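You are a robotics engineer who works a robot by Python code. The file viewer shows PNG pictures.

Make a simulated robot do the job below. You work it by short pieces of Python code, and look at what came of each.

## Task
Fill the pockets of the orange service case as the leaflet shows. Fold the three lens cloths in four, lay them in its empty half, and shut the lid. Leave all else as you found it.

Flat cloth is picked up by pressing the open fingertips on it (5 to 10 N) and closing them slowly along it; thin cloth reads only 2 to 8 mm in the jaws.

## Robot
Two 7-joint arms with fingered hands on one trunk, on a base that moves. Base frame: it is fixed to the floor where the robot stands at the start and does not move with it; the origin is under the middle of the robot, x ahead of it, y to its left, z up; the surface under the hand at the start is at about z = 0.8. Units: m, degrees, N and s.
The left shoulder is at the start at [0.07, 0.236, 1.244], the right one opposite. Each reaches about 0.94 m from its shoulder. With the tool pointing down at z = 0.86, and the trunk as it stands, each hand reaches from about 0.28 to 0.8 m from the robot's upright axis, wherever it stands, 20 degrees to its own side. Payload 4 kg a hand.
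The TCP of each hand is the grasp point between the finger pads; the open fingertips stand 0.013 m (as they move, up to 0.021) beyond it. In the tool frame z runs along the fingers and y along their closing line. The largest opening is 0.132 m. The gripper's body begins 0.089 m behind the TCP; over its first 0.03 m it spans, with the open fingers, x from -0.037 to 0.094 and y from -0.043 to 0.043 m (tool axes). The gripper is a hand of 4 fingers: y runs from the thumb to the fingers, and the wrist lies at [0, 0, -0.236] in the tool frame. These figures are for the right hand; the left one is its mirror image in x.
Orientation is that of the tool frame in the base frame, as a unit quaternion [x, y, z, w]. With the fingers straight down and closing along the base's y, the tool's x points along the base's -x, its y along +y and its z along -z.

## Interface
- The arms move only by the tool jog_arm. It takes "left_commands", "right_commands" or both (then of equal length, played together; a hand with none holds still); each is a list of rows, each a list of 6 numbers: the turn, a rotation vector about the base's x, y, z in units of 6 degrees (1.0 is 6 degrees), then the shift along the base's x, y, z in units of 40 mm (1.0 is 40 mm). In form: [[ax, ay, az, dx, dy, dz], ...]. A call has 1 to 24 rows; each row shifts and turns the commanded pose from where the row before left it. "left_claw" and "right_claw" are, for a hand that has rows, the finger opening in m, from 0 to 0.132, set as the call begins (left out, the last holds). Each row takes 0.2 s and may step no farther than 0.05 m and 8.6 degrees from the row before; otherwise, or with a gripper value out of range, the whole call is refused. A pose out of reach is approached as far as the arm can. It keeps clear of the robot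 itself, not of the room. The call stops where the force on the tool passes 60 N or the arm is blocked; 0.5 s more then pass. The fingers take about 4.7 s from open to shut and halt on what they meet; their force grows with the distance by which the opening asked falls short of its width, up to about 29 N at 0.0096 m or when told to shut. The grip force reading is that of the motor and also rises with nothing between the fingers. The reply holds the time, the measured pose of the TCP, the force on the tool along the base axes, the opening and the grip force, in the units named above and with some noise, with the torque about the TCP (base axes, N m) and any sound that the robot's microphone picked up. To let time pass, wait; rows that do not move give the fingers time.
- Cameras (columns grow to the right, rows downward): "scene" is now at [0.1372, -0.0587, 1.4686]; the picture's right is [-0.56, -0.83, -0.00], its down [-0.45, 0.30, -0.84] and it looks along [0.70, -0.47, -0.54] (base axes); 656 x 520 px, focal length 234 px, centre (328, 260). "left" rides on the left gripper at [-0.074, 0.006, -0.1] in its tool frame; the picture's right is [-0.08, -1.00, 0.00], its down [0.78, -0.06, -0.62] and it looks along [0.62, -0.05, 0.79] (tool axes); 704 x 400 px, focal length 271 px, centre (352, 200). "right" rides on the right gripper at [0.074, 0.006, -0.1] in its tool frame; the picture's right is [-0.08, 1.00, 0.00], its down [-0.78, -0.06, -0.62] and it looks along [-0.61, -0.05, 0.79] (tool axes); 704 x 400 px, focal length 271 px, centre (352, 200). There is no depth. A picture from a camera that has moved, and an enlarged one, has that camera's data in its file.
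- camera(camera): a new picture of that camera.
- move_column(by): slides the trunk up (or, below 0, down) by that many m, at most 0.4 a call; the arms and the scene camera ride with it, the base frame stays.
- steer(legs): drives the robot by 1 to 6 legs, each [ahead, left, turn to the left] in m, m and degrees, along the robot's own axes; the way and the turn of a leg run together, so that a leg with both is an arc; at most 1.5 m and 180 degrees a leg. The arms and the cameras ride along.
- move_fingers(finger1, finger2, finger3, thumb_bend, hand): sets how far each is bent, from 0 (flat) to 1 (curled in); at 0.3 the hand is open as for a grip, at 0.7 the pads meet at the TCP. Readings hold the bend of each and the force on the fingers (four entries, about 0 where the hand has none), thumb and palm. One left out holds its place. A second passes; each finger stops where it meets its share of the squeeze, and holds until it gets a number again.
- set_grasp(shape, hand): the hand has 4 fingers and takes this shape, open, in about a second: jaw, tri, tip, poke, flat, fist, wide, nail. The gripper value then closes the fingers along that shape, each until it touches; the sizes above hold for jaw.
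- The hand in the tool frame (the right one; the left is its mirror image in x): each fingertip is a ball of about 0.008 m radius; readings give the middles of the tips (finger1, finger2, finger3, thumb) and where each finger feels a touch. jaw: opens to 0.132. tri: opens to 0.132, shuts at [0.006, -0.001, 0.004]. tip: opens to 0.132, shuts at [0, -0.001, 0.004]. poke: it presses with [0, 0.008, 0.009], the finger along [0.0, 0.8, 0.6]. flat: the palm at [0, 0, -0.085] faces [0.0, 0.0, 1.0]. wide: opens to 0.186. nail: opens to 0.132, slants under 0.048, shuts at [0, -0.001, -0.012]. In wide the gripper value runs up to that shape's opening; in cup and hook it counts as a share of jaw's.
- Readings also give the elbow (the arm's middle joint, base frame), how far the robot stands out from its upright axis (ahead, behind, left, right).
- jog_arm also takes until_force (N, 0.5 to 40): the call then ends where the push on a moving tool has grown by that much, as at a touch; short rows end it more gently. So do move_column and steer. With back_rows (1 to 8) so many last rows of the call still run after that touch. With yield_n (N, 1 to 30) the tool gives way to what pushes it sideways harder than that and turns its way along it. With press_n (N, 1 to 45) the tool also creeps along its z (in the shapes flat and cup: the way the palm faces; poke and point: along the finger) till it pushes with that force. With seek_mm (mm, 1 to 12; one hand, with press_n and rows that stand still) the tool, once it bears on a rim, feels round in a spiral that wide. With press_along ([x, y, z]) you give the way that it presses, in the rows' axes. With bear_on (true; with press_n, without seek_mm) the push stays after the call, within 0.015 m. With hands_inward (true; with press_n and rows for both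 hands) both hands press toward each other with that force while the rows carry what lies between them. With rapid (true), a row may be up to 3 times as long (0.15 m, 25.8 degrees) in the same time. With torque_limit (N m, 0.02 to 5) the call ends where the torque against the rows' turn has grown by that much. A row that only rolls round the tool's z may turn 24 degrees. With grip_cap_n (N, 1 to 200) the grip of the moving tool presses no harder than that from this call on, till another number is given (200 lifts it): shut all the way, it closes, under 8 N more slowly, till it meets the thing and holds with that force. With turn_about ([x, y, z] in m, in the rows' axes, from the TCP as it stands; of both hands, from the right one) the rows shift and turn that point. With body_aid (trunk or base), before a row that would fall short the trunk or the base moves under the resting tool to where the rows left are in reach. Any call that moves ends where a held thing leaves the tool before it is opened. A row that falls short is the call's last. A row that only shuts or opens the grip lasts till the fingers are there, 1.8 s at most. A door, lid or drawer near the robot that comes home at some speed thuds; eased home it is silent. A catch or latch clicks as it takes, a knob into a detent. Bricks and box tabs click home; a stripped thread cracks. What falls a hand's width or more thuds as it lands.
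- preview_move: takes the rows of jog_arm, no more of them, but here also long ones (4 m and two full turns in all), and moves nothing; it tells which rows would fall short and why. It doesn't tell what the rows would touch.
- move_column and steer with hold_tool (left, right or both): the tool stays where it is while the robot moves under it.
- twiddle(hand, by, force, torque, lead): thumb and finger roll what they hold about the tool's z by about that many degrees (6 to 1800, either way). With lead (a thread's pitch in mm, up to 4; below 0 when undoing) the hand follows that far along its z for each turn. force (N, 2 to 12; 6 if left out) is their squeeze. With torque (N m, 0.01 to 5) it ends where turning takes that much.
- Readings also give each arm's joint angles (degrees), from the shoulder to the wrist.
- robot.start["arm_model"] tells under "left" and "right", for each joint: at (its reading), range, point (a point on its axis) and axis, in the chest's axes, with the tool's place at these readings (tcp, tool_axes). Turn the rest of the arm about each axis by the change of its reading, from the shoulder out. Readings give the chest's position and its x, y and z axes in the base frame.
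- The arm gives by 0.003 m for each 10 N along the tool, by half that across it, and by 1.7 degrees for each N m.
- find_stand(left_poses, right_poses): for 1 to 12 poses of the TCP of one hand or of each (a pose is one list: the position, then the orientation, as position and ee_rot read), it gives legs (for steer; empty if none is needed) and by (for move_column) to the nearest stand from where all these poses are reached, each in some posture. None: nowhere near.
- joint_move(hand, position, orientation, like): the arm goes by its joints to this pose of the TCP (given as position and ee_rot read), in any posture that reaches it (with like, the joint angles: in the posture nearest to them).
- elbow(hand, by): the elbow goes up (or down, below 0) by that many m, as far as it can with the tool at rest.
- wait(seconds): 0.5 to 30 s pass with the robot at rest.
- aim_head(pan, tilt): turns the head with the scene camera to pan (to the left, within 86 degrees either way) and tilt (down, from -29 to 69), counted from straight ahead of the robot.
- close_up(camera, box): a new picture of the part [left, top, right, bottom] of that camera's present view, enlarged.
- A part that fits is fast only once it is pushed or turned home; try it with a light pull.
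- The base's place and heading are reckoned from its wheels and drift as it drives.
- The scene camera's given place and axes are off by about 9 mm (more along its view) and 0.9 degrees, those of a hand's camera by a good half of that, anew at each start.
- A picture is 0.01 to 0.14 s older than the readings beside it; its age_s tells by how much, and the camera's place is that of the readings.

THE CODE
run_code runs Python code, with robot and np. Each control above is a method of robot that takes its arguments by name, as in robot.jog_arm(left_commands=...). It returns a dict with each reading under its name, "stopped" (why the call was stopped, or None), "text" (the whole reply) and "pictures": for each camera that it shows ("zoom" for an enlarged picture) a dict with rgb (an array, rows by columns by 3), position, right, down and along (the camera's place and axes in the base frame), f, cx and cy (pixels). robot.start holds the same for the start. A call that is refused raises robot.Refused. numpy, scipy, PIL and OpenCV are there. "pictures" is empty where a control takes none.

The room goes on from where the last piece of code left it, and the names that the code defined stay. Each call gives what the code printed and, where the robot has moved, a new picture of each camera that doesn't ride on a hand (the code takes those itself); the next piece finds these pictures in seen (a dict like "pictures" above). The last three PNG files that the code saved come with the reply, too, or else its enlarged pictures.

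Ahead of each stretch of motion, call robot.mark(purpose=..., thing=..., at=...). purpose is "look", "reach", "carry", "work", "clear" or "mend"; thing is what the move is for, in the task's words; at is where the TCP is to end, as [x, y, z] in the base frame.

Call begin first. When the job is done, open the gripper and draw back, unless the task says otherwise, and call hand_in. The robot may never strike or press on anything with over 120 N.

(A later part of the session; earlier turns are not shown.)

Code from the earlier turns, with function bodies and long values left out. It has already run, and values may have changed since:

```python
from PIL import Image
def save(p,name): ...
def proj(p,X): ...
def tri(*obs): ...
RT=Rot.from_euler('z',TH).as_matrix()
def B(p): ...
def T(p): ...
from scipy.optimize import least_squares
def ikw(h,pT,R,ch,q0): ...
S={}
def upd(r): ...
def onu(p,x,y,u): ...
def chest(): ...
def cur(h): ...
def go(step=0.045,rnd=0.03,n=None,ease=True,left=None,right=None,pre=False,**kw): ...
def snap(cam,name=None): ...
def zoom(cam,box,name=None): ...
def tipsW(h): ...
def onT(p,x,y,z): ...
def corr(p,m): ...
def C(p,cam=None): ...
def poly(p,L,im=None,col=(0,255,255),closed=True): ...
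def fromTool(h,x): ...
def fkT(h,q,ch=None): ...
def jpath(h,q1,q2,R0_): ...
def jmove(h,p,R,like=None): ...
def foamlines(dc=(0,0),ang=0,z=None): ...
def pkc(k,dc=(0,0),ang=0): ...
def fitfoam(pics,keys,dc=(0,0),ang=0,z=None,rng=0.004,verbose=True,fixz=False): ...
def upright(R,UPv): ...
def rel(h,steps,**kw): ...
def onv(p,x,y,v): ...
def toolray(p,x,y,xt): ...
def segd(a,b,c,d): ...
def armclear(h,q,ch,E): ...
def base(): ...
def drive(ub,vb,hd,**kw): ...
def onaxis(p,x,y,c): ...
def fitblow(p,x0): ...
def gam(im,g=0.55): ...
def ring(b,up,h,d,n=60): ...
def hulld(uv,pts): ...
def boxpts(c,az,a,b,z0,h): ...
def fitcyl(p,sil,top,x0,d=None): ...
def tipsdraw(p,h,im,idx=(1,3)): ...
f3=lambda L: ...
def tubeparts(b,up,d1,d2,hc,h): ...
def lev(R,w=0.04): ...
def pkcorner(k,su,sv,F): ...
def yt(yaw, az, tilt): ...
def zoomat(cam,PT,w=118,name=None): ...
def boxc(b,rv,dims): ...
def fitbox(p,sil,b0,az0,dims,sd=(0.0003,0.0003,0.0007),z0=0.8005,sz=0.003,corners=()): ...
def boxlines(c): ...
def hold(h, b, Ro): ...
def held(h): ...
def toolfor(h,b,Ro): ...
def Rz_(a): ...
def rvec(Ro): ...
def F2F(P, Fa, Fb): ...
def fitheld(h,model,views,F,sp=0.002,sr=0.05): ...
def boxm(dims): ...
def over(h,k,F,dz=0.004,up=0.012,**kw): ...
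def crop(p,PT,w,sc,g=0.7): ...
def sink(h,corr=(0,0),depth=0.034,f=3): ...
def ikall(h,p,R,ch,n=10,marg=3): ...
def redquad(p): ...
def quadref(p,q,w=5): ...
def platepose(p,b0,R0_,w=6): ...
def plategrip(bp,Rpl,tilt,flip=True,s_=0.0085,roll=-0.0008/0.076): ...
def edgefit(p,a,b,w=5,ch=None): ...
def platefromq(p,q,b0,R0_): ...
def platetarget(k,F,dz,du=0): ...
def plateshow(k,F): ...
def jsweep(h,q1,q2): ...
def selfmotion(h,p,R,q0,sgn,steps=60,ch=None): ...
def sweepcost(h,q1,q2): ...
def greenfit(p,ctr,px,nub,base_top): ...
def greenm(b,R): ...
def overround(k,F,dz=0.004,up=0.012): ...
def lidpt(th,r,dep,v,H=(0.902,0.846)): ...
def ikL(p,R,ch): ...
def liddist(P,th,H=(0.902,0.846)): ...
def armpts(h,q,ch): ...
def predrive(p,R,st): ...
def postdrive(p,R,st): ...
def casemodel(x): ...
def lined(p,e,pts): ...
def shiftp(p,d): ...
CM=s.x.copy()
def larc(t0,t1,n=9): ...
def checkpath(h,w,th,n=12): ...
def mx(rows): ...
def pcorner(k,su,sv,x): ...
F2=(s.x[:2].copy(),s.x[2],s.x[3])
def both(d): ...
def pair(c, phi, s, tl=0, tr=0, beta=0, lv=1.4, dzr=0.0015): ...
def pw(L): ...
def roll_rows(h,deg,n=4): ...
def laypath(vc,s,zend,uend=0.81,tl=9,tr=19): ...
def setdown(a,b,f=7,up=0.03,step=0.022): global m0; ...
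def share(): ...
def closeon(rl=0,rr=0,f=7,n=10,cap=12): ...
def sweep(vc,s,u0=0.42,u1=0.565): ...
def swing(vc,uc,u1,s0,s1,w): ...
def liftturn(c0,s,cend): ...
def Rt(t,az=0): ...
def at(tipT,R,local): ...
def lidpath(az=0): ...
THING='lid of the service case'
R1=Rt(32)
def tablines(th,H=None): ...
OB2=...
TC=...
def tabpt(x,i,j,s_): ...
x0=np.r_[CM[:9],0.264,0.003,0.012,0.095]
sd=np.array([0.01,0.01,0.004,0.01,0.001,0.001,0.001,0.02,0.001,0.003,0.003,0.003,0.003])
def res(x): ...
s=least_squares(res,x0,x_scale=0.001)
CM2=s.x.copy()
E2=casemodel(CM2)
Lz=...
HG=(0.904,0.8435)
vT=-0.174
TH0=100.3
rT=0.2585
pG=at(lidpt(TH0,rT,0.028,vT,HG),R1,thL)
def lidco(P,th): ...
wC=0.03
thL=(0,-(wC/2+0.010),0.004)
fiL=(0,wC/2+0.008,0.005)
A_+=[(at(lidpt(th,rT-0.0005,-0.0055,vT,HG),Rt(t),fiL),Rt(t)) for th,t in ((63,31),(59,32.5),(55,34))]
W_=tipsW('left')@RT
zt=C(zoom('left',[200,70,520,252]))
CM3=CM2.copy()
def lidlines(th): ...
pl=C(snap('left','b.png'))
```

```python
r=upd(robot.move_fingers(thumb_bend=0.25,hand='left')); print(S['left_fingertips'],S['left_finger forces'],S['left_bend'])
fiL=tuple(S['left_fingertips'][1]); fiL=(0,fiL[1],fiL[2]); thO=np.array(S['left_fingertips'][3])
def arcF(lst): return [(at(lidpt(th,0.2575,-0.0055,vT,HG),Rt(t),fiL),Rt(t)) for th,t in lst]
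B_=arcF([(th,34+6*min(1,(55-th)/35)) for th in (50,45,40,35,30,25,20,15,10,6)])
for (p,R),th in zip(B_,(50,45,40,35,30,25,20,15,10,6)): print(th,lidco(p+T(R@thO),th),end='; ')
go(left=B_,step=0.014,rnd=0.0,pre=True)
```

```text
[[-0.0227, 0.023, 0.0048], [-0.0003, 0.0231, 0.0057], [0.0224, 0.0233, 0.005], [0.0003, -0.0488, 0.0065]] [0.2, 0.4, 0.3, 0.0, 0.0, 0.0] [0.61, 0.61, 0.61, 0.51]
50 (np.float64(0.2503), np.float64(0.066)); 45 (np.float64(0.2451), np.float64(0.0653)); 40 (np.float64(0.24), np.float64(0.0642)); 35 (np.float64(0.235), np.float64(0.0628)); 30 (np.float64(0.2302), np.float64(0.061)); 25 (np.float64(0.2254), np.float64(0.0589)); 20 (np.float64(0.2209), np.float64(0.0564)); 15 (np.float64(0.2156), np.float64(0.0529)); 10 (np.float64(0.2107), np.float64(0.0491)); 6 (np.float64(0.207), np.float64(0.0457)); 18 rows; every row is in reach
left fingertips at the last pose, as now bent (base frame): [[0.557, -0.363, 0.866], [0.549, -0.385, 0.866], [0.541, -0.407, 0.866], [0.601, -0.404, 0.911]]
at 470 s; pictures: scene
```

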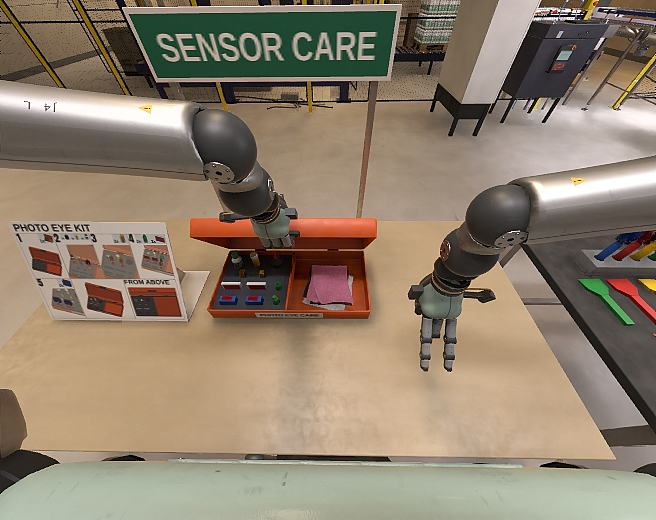

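```python
pl=C(snap('left','b.png')); print(S['t'],S['left_fingertips'],S['left_bend'])
```

```text
469.9 [[-0.0227, 0.023, 0.0048], [-0.0003, 0.0231, 0.0057], [0.0224, 0.0233, 0.005], [0.0003, -0.0488, 0.0065]] [0.61, 0.61, 0.61, 0.51]
at 470 s; pictures: b.png
```

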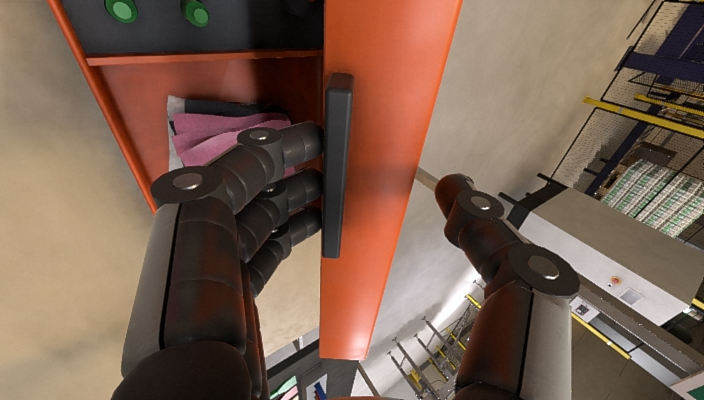

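```python
robot.mark(purpose='work',thing=THING,at=list(map(float,B(B_[-1][0]))))
r=go(left=B_[:4],step=0.014,rnd=0.0); print(S['left_fingertips'],S['left_bend'],S['left_finger forces'],S.get('left_touch'))
pl=C(snap('left')); Image.fromarray(poly(pl,lidlines(35)[-2:],gam(pl['rgb'],0.8),closed=False)).save('b.png')
```

```text
left T [ 0.7515 -0.1734  1.0565] z [ 0.57  0.   -0.82] w 0.067 grip 0.5 F [-0.5  0.6  0.3] q [123.7, 31.0, -113.7, 126.5, -70.8, -15.4, 3.3]
STOPPED stopped in row 3 (left hand): the held thing left the tool; the commanded pose is now the measured one
["left joints allow a turn about the tool's z of: [180.0, -170.0]", 'stopped in row 3 (left hand): the held thing left the tool; the commanded pose is now the measured one']
[[-0.0227, 0.023, 0.0048], [-0.0003, 0.0231, 0.0057], [0.0224, 0.0233, 0.005], [0.0001, -0.0555, 0.0057]] [0.61, 0.61, 0.61, 0.48] [0.4, 0.6, 0.4, 0.0, 0.0, 0.0] [[-0.0233, 0.0159, 0.0051], [-0.0001, 0.0164, 0.0059], [0.0226, 0.0156, 0.0045], None]
at 471 s; pictures: scene, b.png
```

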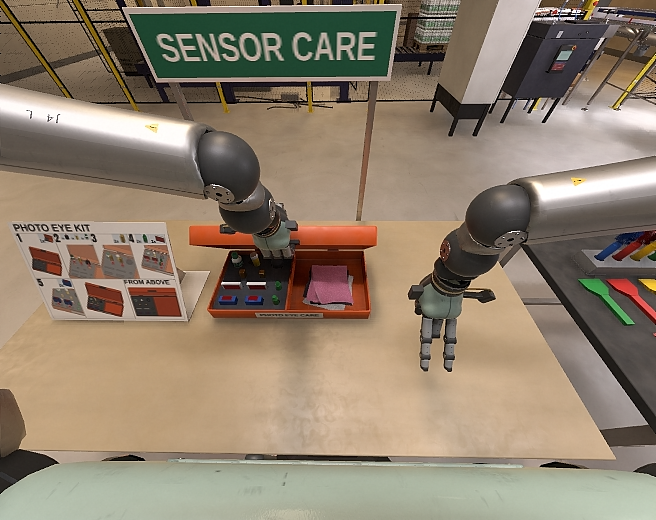

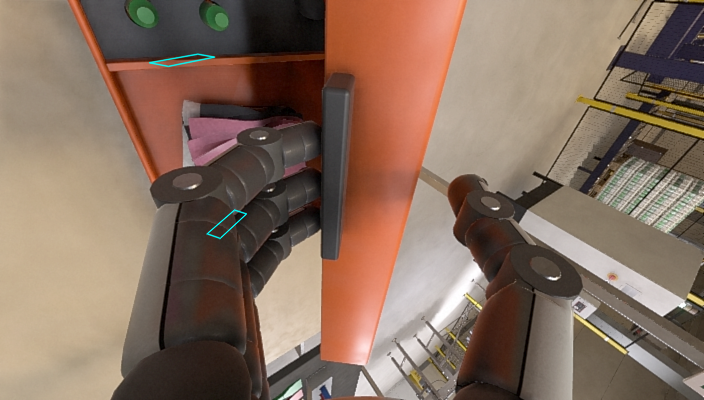

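```python
r=upd(robot.move_fingers(thumb_bend=0.25,hand='left')); print(r['stopped'],S['left_fingertips'],S['left_finger forces'],S['left_bend'])
if S['left_bend'][3]>0.28:
    r=upd(robot.wait(seconds=1.2)); print(r['stopped'],S['left_fingertips'],S['left_finger forces'],S['left_bend'])
thO=np.array(S['left_fingertips'][3]); W_=tipsW('left')@RT
thn=np.degrees(np.arctan2(W_[1][2]-HG[1],HG[0]-W_[1][0])+0.0055/0.2575); print(thn,lidco(W_[1],thn))
ths=(45,40,35,30,25,20,15,10,6)
B_=arcF([(th,34+6*min(1,(55-th)/35)) for th in ths])
for (p,R),th in zip(B_,ths): print(th,lidco(p+T(R@thO),th),end='; ')
```

```text
None [[-0.0227, 0.023, 0.0048], [-0.0003, 0.0231, 0.0057], [0.0224, 0.0233, 0.005], [0.0007, -0.0662, 0.0064]] [0.3, 0.3, 0.4, 0.1, 0.1, 0.0] [0.61, 0.61, 0.61, 0.36]
None [[-0.0227, 0.023, 0.0048], [-0.0003, 0.0231, 0.0057], [0.0224, 0.0233, 0.005], [-0.0003, -0.0778, 0.0031]] [0.3, 0.5, 0.4, 0.0, 0.0, 0.0] [0.61, 0.61, 0.61, 0.31]
50.527545811464435 (np.float64(0.2574), np.float64(-0.0055))
45 (np.float64(0.2438), np.float64(0.0945)); 40 (np.float64(0.2366), np.float64(0.0932)); 35 (np.float64(0.2295), np.float64(0.0915)); 30 (np.float64(0.2226), np.float64(0.0892)); 25 (np.float64(0.2158), np.float64(0.0864)); 20 (np.float64(0.2093), np.float64(0.0832)); 15 (np.float64(0.2018), np.float64(0.0786)); 10 (np.float64(0.1946), np.float64(0.0735)); 6 (np.float64(0.1893), np.float64(0.0689));
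at 473 s; pictures: scene
```

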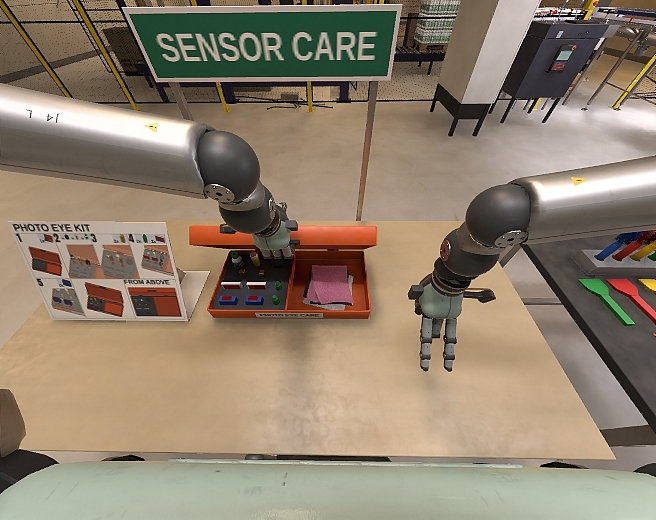

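```python
r=go(left=B_,step=0.014,rnd=0.0); print(S['left_fingertips'],S['left_bend'],S['left_finger forces'],S.get('left_touch'))
W_=tipsW('left')@RT; thn=np.degrees(np.arctan2(W_[1][2]-HG[1],HG[0]-W_[1][0])+0.0055/0.2575); print(thn,lidco(W_[1],thn))
pl=C(snap('left')); Image.fromarray(poly(pl,lidlines(thn),gam(pl['rgb'],0.8),closed=False)).save('b.png')
zr=zoomat('right',[0.66,-0.25,0.86],260,'c.png')
```

```text
left T [ 0.7361 -0.1739  1.0422] z [ 0.58  0.   -0.81] w 0.0957 grip 0.6 F [-0.6 -0.   0. ] q [122.7, 30.5, -114.3, 129.9, -71.4, -18.3, 7.1]
STOPPED stopped in row 3 (left hand): the held thing left the tool; the commanded pose is now the measured one
["left joints allow a turn about the tool's z of: [180.0, -160.0]", 'stopped in row 3 (left hand): the held thing left the tool; the commanded pose is now the measured one']
[[-0.0227, 0.023, 0.0048], [-0.0003, 0.0231, 0.0057], [0.0224, 0.0233, 0.005], [0.0004, -0.0855, -0.0009]] [0.61, 0.61, 0.61, 0.25] [0.4, 0.4, 0.4, 0.0, 0.0, 0.0] [[-0.0235, 0.0167, 0.0038], [0.0, 0.0162, 0.0043], [0.0232, 0.0162, 0.0035], None]
45.78855098950151 (np.float64(0.2573), np.float64(-0.0055))
at 474 s; pictures: scene, b.png, c.png
```

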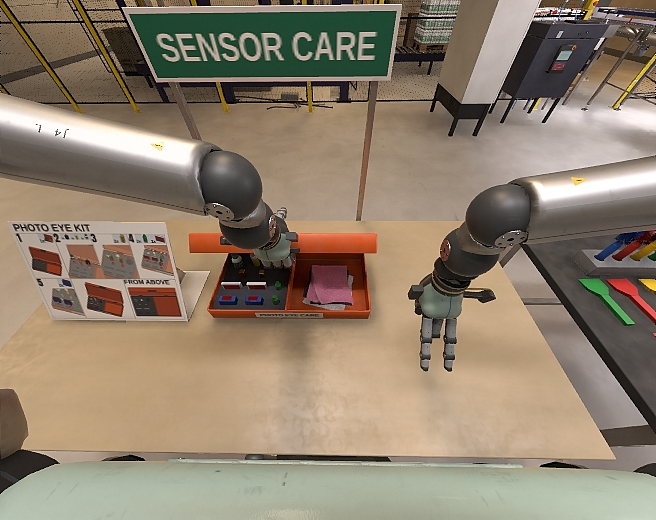

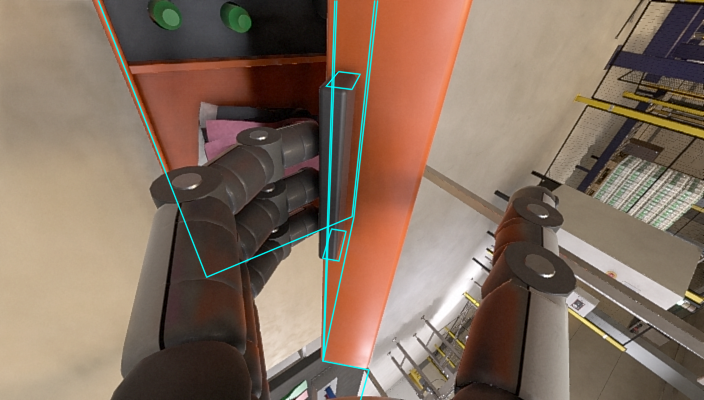

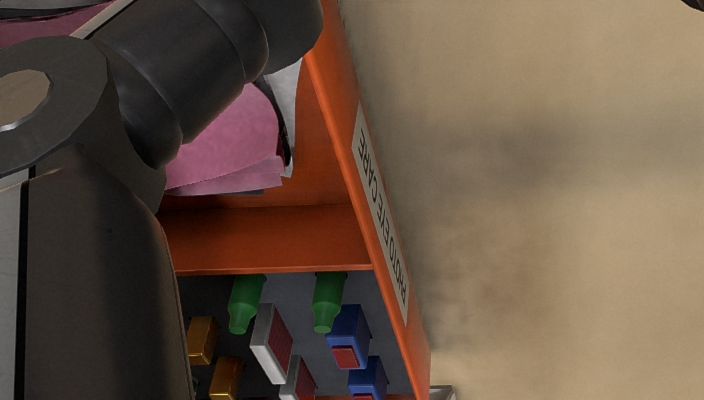

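```python
r=go(left=B_[1:],step=0.014,rnd=0.0); print(S['left_fingertips'],S['left_bend'],S['left_finger forces'],S.get('left_touch'))
W_=tipsW('left')@RT; thn=np.degrees(np.arctan2(W_[1][2]-HG[1],HG[0]-W_[1][0])+0.0055/0.2575); print(thn,lidco(W_[1],thn))
pl=C(snap('left')); Image.fromarray(poly(pl,lidlines(thn),gam(pl['rgb'],0.8),closed=False)).save('b.png')
zr=zoomat('right',[0.66,-0.22,0.86],260,'c.png')
```

```text
left T [ 0.6621 -0.1737  0.8838] z [ 0.64 -0.   -0.77] w 0.0963 grip 1.3 F [-0.7  0.3  0. ] q [105.0, 12.8, -132.4, 135.3, -73.2, -50.8, 34.1]
["left joints allow a turn about the tool's z of: [210.0, -140.0]"]
[[-0.0227, 0.0234, 0.0046], [0.0003, 0.0241, 0.005], [0.0234, 0.0237, 0.0054], [0.0004, -0.0855, -0.0009]] [0.6, 0.6, 0.6, 0.26] [0.9, 1.0, 1.0, 0.0, 0.0, 0.0] [[-0.0227, 0.0228, -0.0028], [0.0001, 0.0228, -0.0045], [0.0222, 0.0232, -0.0038], None]
5.885005291879715 (np.float64(0.258), np.float64(-0.0055))
at 478 s; pictures: scene, b.png, c.png
```

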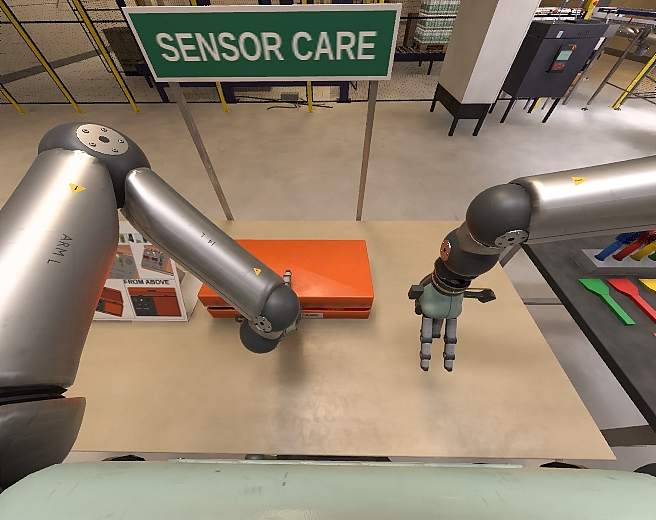

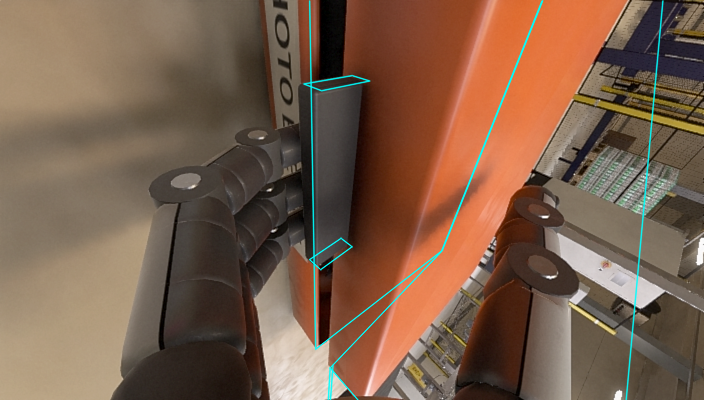

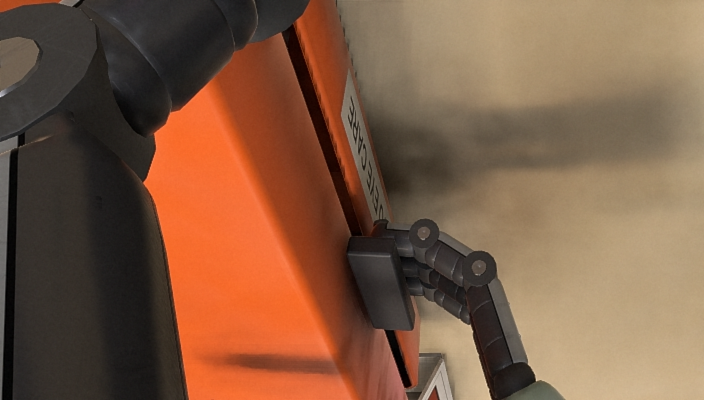

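```python
C_=arcF([(3,40),(0.5,40),(-1.0,40)])
r=go(left=C_,step=0.005,rnd=0.0,until_force=6); print(S['left_fingertips'],S['left_finger forces'],S.get('left_touch'))
W_=tipsW('left')@RT; print([lidco(p,0) for p in W_])
pl=C(snap('left')); Image.fromarray(poly(pl,lidlines(0),gam(pl['rgb'],0.8),closed=False)).save('b.png')
zr=zoomat('right',[0.66,-0.22,0.86],260,'c.png'); zs=zoomat('scene',[0.68,-0.32,0.85],110,'a.png')
```

```text
left T [ 0.6598 -0.1753  0.8639] z [ 0.64 -0.   -0.77] w 0.0957 grip 0.2 F [0.2 0.1 0.1] q [102.3, 11.4, -134.5, 133.1, -71.7, -53.4, 34.3]
STOPPED stopped in row 5 (left hand): the held thing left the tool; the commanded pose is now the measured one
["left joints allow a turn about the tool's z of: [210.0, -140.0]", 'stopped in row 5 (left hand): the held thing left the tool; the commanded pose is now the measured one']
[[-0.0224, 0.0233, 0.0058], [0.0001, 0.0231, 0.0051], [0.0222, 0.0224, 0.0045], [0.0004, -0.0855, -0.0009]] [0.0, 0.0, 0.0, 0.0, 0.1, 0.0] [[-0.0227, 0.0228, -0.0028], [0.0001, 0.0228, -0.0045], [0.0222, 0.0232, -0.0038], None]
[(np.float64(0.2583), np.float64(0.0009)), (np.float64(0.2585), np.float64(0.0016)), (np.float64(0.2584), np.float64(0.0026)), (np.float64(0.1793), np.float64(0.0761))]
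at 479 s; pictures: scene, b.png, c.png, a.png
```

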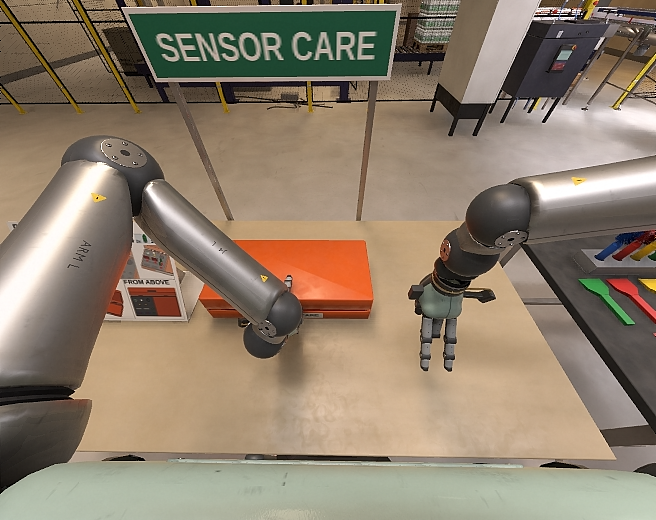

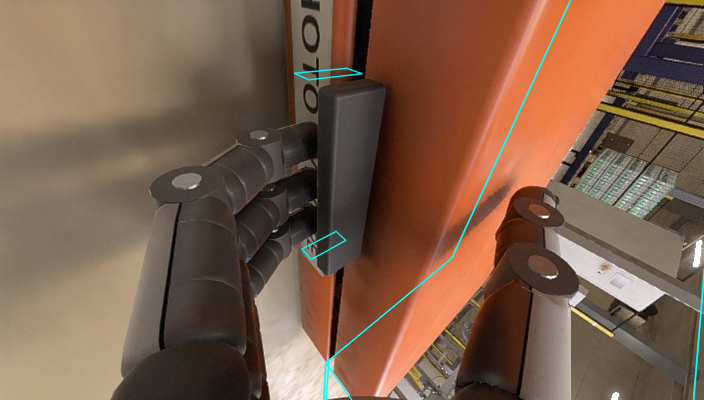

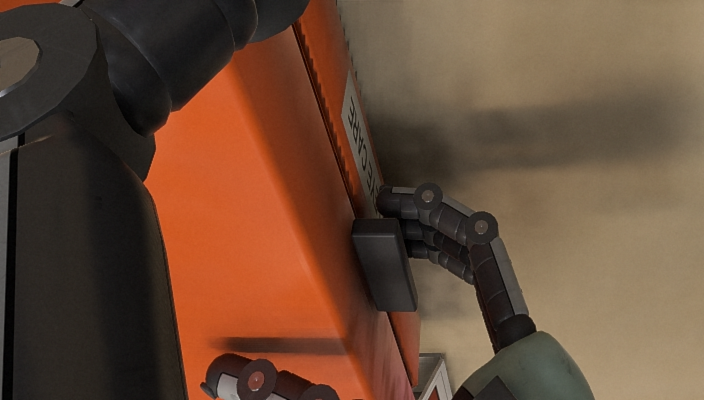

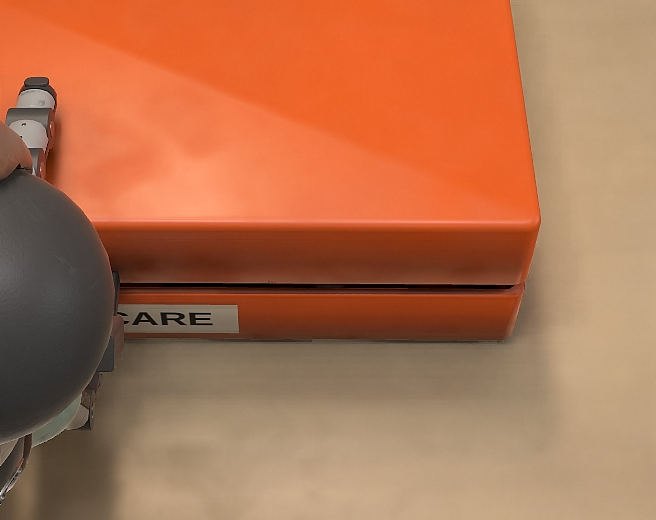

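```python
zq=zoomat('scene',[0.78,-0.06,0.84],110)
print('chest',chest()[0])
print('rim back-left',onu(zq,165,92,0.899),'front',onu(zq,200,445,0.665))
for k,top,bas in (('bot',(186,110),(208,172)),('tube',(302,116),(320,168)),('blow',(428,106),(443,178))):
    b0=pkc(k,*F2[:2]); print(k,b0,'top',onu(zq,*top,b0[0]),'base',onT(zq,*bas,0.832))
print(T(tri((pl,322,95),(zr,397,221))[0]))
def fitth(p,pts):
    def res(x):
        X=CM2.copy(); X[7]=x[0]; X[0]+=x[1]; X[2]+=x[2]; X[1]+=x[3]; E_=casemodel(X)
        return np.r_[np.concatenate([lined(p,E_[k],q) for k,q in pts]),x[1:]/0.003]
    s=least_squares(res,[0.05,0,0,0],x_scale=0.001); print(np.degrees(s.x[0]).round(2),s.x[1:].round(4),s.fun.round(1))
fitth(zs,[('lF',[(150,285),(500,287)]),('bF',[(150,293),(500,295)]),('oF',[(150,223),(500,223)])])
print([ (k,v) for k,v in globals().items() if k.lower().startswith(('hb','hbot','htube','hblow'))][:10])
```

```text
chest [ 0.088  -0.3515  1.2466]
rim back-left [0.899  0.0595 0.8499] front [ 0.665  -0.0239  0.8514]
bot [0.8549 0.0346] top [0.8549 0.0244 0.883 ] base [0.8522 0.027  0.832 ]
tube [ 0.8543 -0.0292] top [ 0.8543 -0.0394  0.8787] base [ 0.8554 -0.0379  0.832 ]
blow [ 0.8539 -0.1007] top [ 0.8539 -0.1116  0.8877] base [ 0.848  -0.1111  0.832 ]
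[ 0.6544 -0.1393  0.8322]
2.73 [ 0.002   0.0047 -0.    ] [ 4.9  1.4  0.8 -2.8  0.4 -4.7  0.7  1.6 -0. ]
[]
at 479 s; pictures: 849_zoom.png
```

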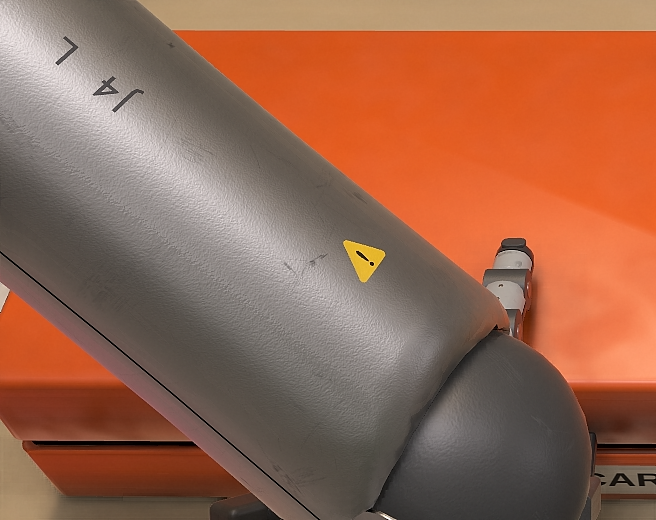

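```python
p0,R0_=cur('left')
wl=[(p0+[-0.028,0,0.002],Rt(38)),(p0+[-0.04,0.03,0.05],Rt(26)),(np.array([0.58,0.0,0.96]),Rt(8)),(np.array([0.56,0.06,0.965]),Rt(3))]
pP=np.array([0.70,-0.225,0.93]); RP=yt(90,0,0)
wr=[(np.array([0.63,-0.40,0.965]),RP),(pP+[0,-0.02,0.03],RP),(pP,RP)]
go(left=wl,right=wr,step=0.025,rnd=0.012,pre=True)
q=np.array(S['left_joint angles'])
for p,R in wl: q,e,a=ikw('left',p,R,chest(),q); print(q.round(),round(e,3))
q=np.array(S['right_joint angles'])
for p,R in wr: q,e,a=ikw('right',p,R,chest(),q); print(q.round(),round(e,3))
```

```text
15 rows; every row is in reach
left fingertips at the last pose, as now bent (base frame): [[0.533, -0.105, 0.958], [0.525, -0.127, 0.958], [0.518, -0.149, 0.958], [0.627, -0.164, 0.97]]
right fingertips at the last pose, as now bent (base frame): [[0.476, -0.437, 0.942], [0.559, -0.442, 0.925], [0.492, -0.393, 0.942], [0.605, -0.459, 0.927]]
[ 102.    8. -134.  136.  -76.  -51.   42.] 0.0
[ 100.   34. -112.  141.  -81.  -32.   17.] 0.002
[ 115.   69. -113.  141.  -81.   -2.  -19.] 0.0
[ 140.   76. -138.  137.  -81.    5.  -33.] 0.0
[ 119.   24. -119.  121.  -62.   15.    3.] 0.0
[ 114.   -2. -117.   89.  -62.   24.    1.] 0.0
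[ 111.   -6. -119.   86.  -61.   23.    2.] 0.0
at 479 s; pictures: scene
```

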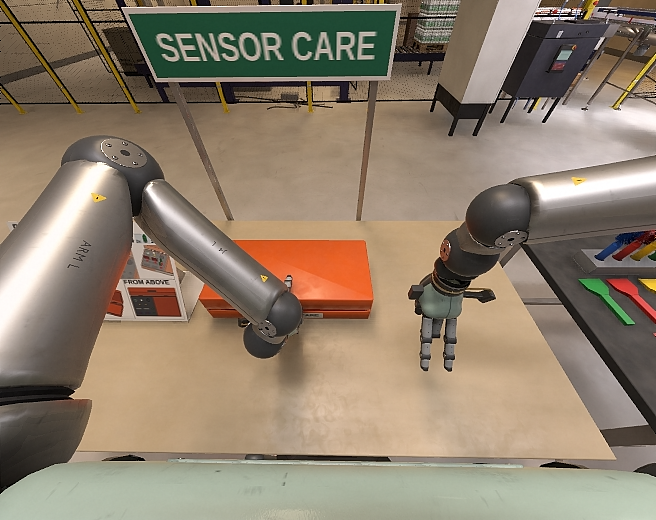

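```python
wl=[(p0+[-0.028,0,0.002],Rt(38)),(np.array([0.63,-0.14,0.915]),Rt(22)),(np.array([0.635,-0.07,0.95]),Rt(8)),(np.array([0.64,-0.01,0.96]),Rt(2))]
go(left=wl,right=wr,step=0.025,rnd=0.01,pre=True)
robot.mark(purpose='reach',thing=THING,at=list(map(float,B(pP))))
r=upd(robot.set_grasp(shape='fist',hand='right'))
r=go(left=wl,right=wr,step=0.022,rnd=0.01)
print(S['right_fingertips'],S['right_bend'])
pl=C(snap('left','b.png')); pr=C(snap('right','c.png'))
```

```text
15 rows; every row is in reach
left fingertips at the last pose, as now bent (base frame): [[0.585, -0.198, 0.953], [0.577, -0.22, 0.953], [0.569, -0.242, 0.953], [0.678, -0.257, 0.963]]
right fingertips at the last pose, as now bent (base frame): [[0.476, -0.437, 0.942], [0.559, -0.442, 0.925], [0.492, -0.393, 0.942], [0.605, -0.459, 0.927]]
left T [ 0.6393 -0.0094  0.9582] z [ 0.04  0.   -1.  ] w 0.0957 grip 0.1 F [-0.3 -0.2  0.5] q [122.4, 55.9, -125.8, 125.3, -72.6, 7.6, -24.6]
right T [ 0.7005 -0.2227  0.93  ] z [ 0.  0. -1.] w 0.0 grip 0.0 F [ 0.4  0.5 -0.5] q [110.4, -5.6, -118.0, 85.8, -61.2, 22.2, 1.9]
["left joints allow a turn about the tool's z of: [150.0, -190.0]", "right joints allow a turn about the tool's z of: [180.0, -150.0]"]
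[[0.0228, -0.0396, -0.0982], [0.0002, -0.0104, 0.0007], [-0.0232, -0.0398, -0.1008], [0.0, -0.019, -0.0046]] [1.0, 0.77, 1.0, 0.61]
at 485 s; pictures: scene, b.png, c.png
```

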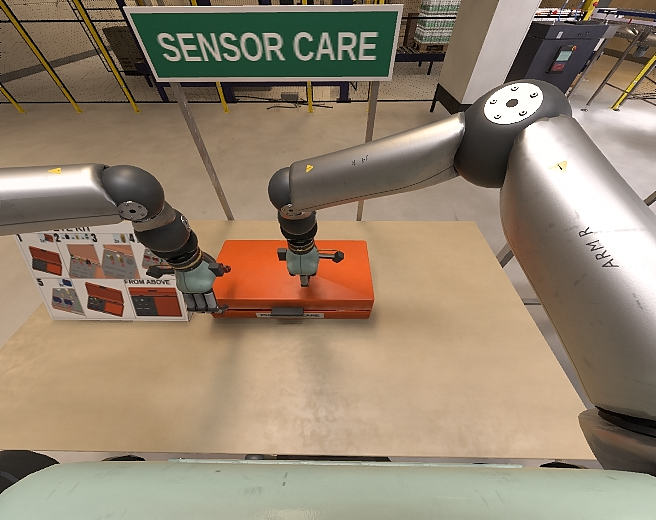

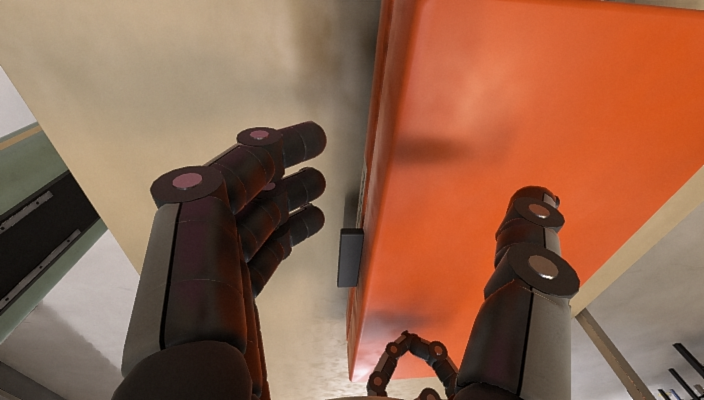

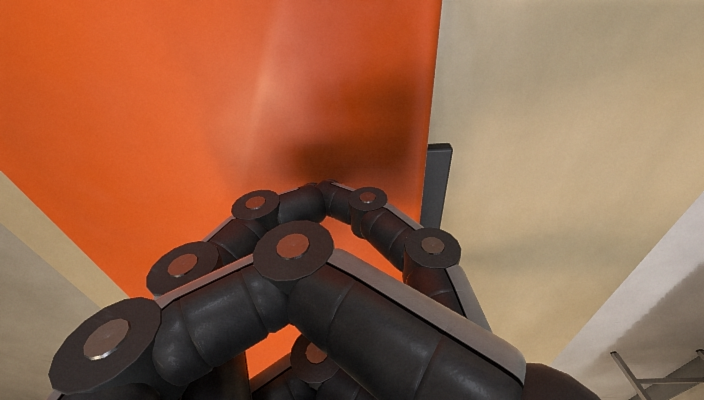

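```python
robot.mark(purpose='work',thing=THING,at=list(map(float,B((0.677,-0.21,0.902)))))
steps=[[-0.008,0.004,-0.002],[-0.010,0.005,-0.004],[-0.006,0.003,-0.005]]+[[0,0,-0.0025]]*10
r=rel('right',steps,until_force=25); print(r['text'][-900:]); print(S['right_fingertips'],S['right_finger forces'])
zs=zoomat('scene',[0.68,-0.25,0.85],130,'a.png'); zl=zoomat('left',[0.66,-0.15,0.87],200,'b.png')
```

```text
right T [ 0.677  -0.2105  0.9052] z [ 0.01 -0.   -1.  ] w 0.0 grip 0.1 F [1.2 0.7 0.9] q [107.7, -7.0, -117.3, 88.3, -60.9, 17.7, 5.8]
STOPPED stopped in row 13 (right hand): the force on the tool changed by as much as was asked; the commanded pose now lies on the row's line, as far along as the tool got
["right joints allow a turn about the tool's z of: [170.0, -140.0]", 'heard: click', "stopped in row 13 (right hand): the force on the tool changed by as much as was asked; the commanded pose now lies on the row's line, as far along as the tool got"]
dth: 0.0
right_finger_force: 0.1
right_shape: fist
right_bend: [1.0, 0.79, 1.0, 0.59]
right_finger forces: [0.0, 0.0, 0.0, 0.0, 0.0, 0.1]
right_fingertips: [[0.0228, -0.0396, -0.0982], [0.0001, -0.0119, -0.0018], [-0.0232, -0.0398, -0.1008], [0.0001, -0.0207, -0.0056]]
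right_joint angles: [107.7, -7.0, -117.3, 88.3, -60.9, 17.7, 5.8]
right_elbow: [0.4029, -0.6422, 1.337]
right joints allow a turn about the tool's z of: [170.0, -140.0]
trunk travel left (down, up): [-0.727, 0.213]
robot x, y, heading: [0.085, -0.3513, -20.2]
stands out: [0.55, 0.29, 0.59, 0.3]
chest position: [0.0897, -0.3486, 1.2473]
chest axes: [[0.9386, -0.345, -0.0035], [0.345, 0.9386, -0.0018], [0.0039, 0.0005, 1.0]]
head pan, tilt: [0.0, 50.1]
heard: click
stopped in row 13 (right hand): the force on the tool changed by as much as was asked; the commanded pose now lies on the row's line, as far along as the tool got
[[0.0228, -0.0396, -0.0982], [0.0001, -0.0119, -0.0018], [-0.0232, -0.0398, -0.1008], [0.0001, -0.0207, -0.0056]] [0.0, 0.0, 0.0, 0.0, 0.0, 0.1]
at 489 s; pictures: scene, a.png, b.png
```

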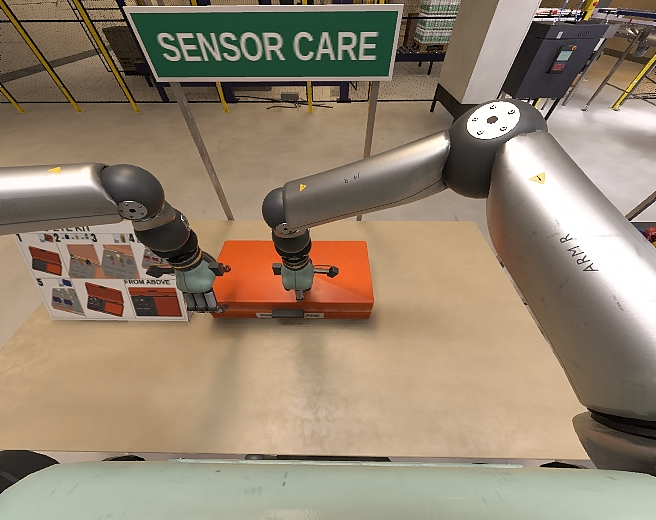

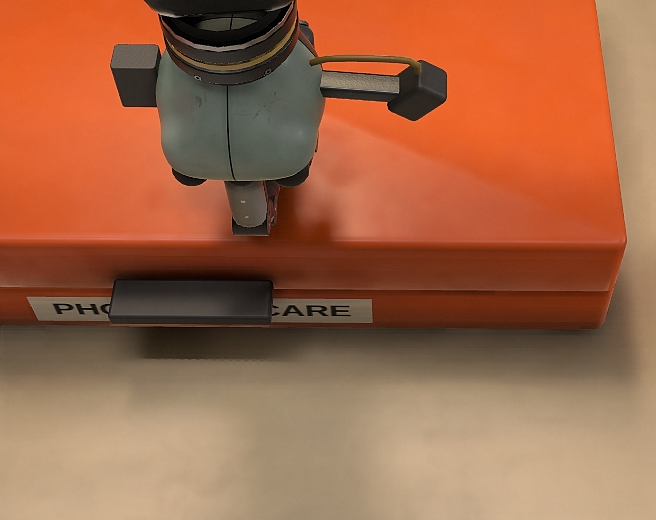

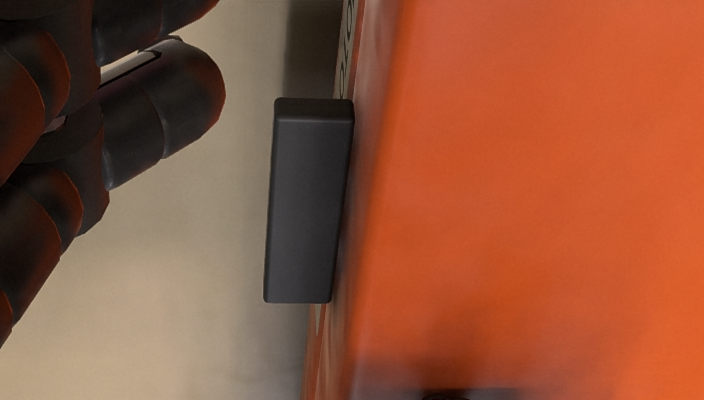

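```python
p0,R0_=cur('right')
robot.mark(purpose='clear',thing=THING,at=list(map(float,B((0.46,-0.40,0.97)))))
r=go(right=[(p0+[0,0,0.04],RP),(np.array([0.64,-0.40,0.97]),RP)],left=[(np.array([0.635,-0.01,0.97]),Rt(2))],step=0.035,rnd=0.015,left_claw=0.132)
r=upd(robot.set_grasp(shape='jaw',hand='right'))
u,v,hd=base(); r=drive(u-0.18,v,hd)
print(S['left_width'],S['right_width'])
ps=C(snap('scene')); zs=zoomat('scene',[0.74,-0.17,0.85],190); Image.fromarray(poly(zs,lidlines(0),zs['rgb'].copy(),closed=False)).save('a.png'); save(zs,'b.png')
zl=zoomat('left',[0.70,0.03,0.85],260,'c.png')
```

```text
left T [ 0.6346 -0.0104  0.9696] z [ 0.04  0.   -1.  ] w 0.1317 grip 0.1 F [-0.1  0.1 -0.2] q [124.0, 56.6, -125.0, 126.5, -74.0, 9.0, -24.1]
right T [ 0.639  -0.4031  0.9693] z [-0.01 -0.   -1.  ] w 0.0 grip 0.1 F [ 0.5  0.7 -0.4] q [119.4, 24.9, -118.7, 120.0, -63.7, 15.6, 1.6]
["left joints allow a turn about the tool's z of: [150.0, -190.0]", "right joints allow a turn about the tool's z of: [170.0, -180.0]"]
leg [-0.18  -0.001  0.   ] -> [ 0.012 -0.299 -0.4  ]
left T [ 0.4506 -0.0091  0.9697] z [ 0.03  0.   -1.  ] w 0.1317 grip 0.0 F [-0.1 -0.4  0.1] q [123.9, 56.6, -125.0, 126.4, -74.0, 9.0, -24.2]
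right T [ 0.4558 -0.4021  0.9694] z [-0. -0. -1.] w 0.1317 grip 0.0 F [-0.2  0.2 -0.3] q [119.3, 24.9, -118.7, 119.8, -63.7, 15.6, 1.4]
0.1317 0.1317
at 495 s; pictures: scene, a.png, b.png, c.png
```

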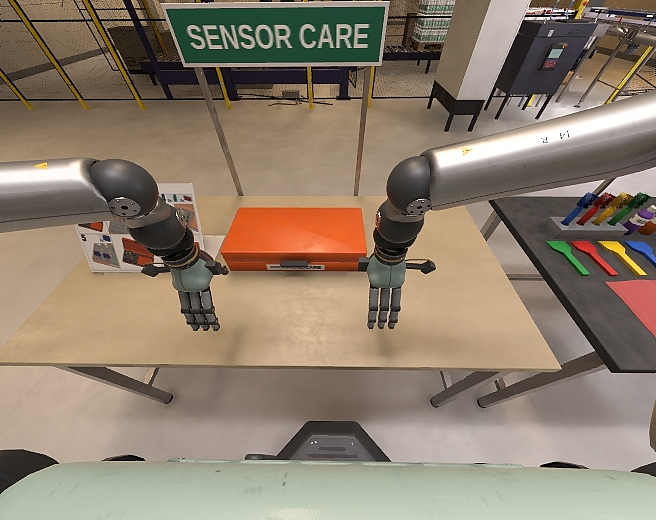

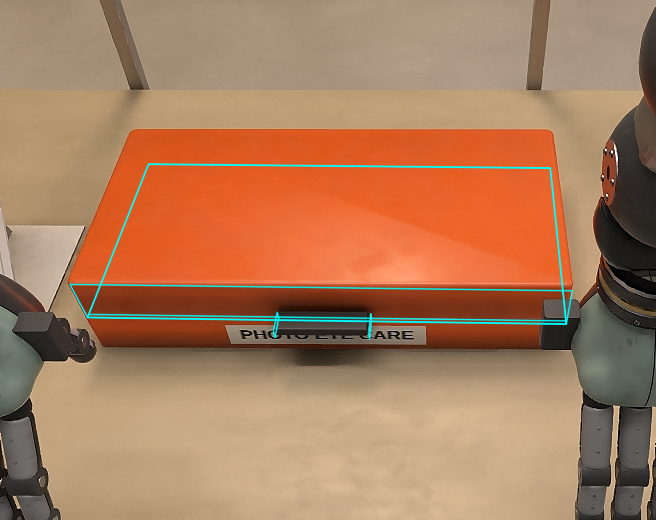

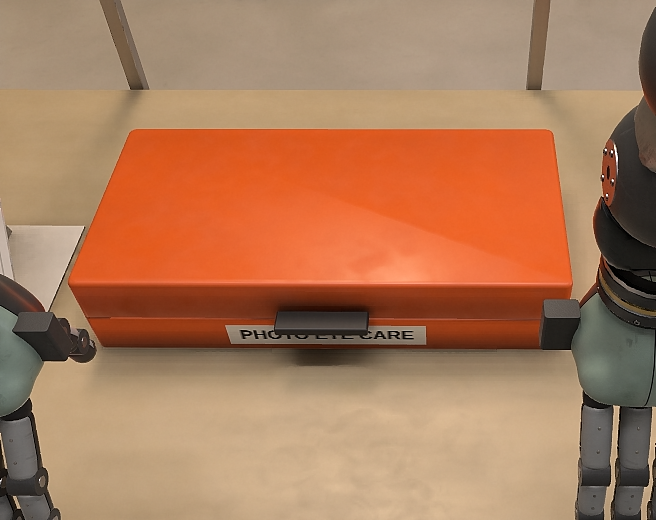

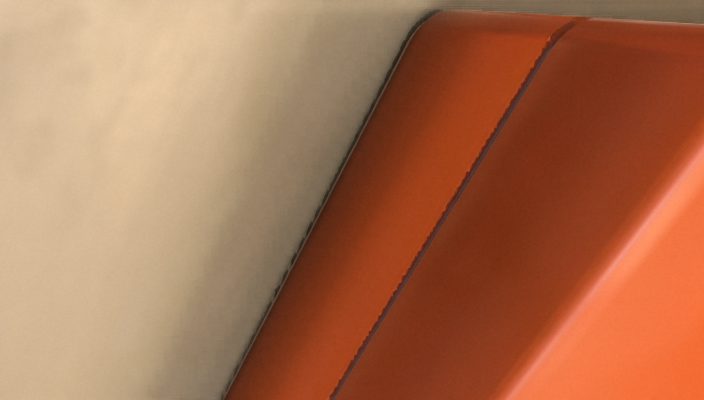

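Request:
hand_in()

```text
Handed in.
```

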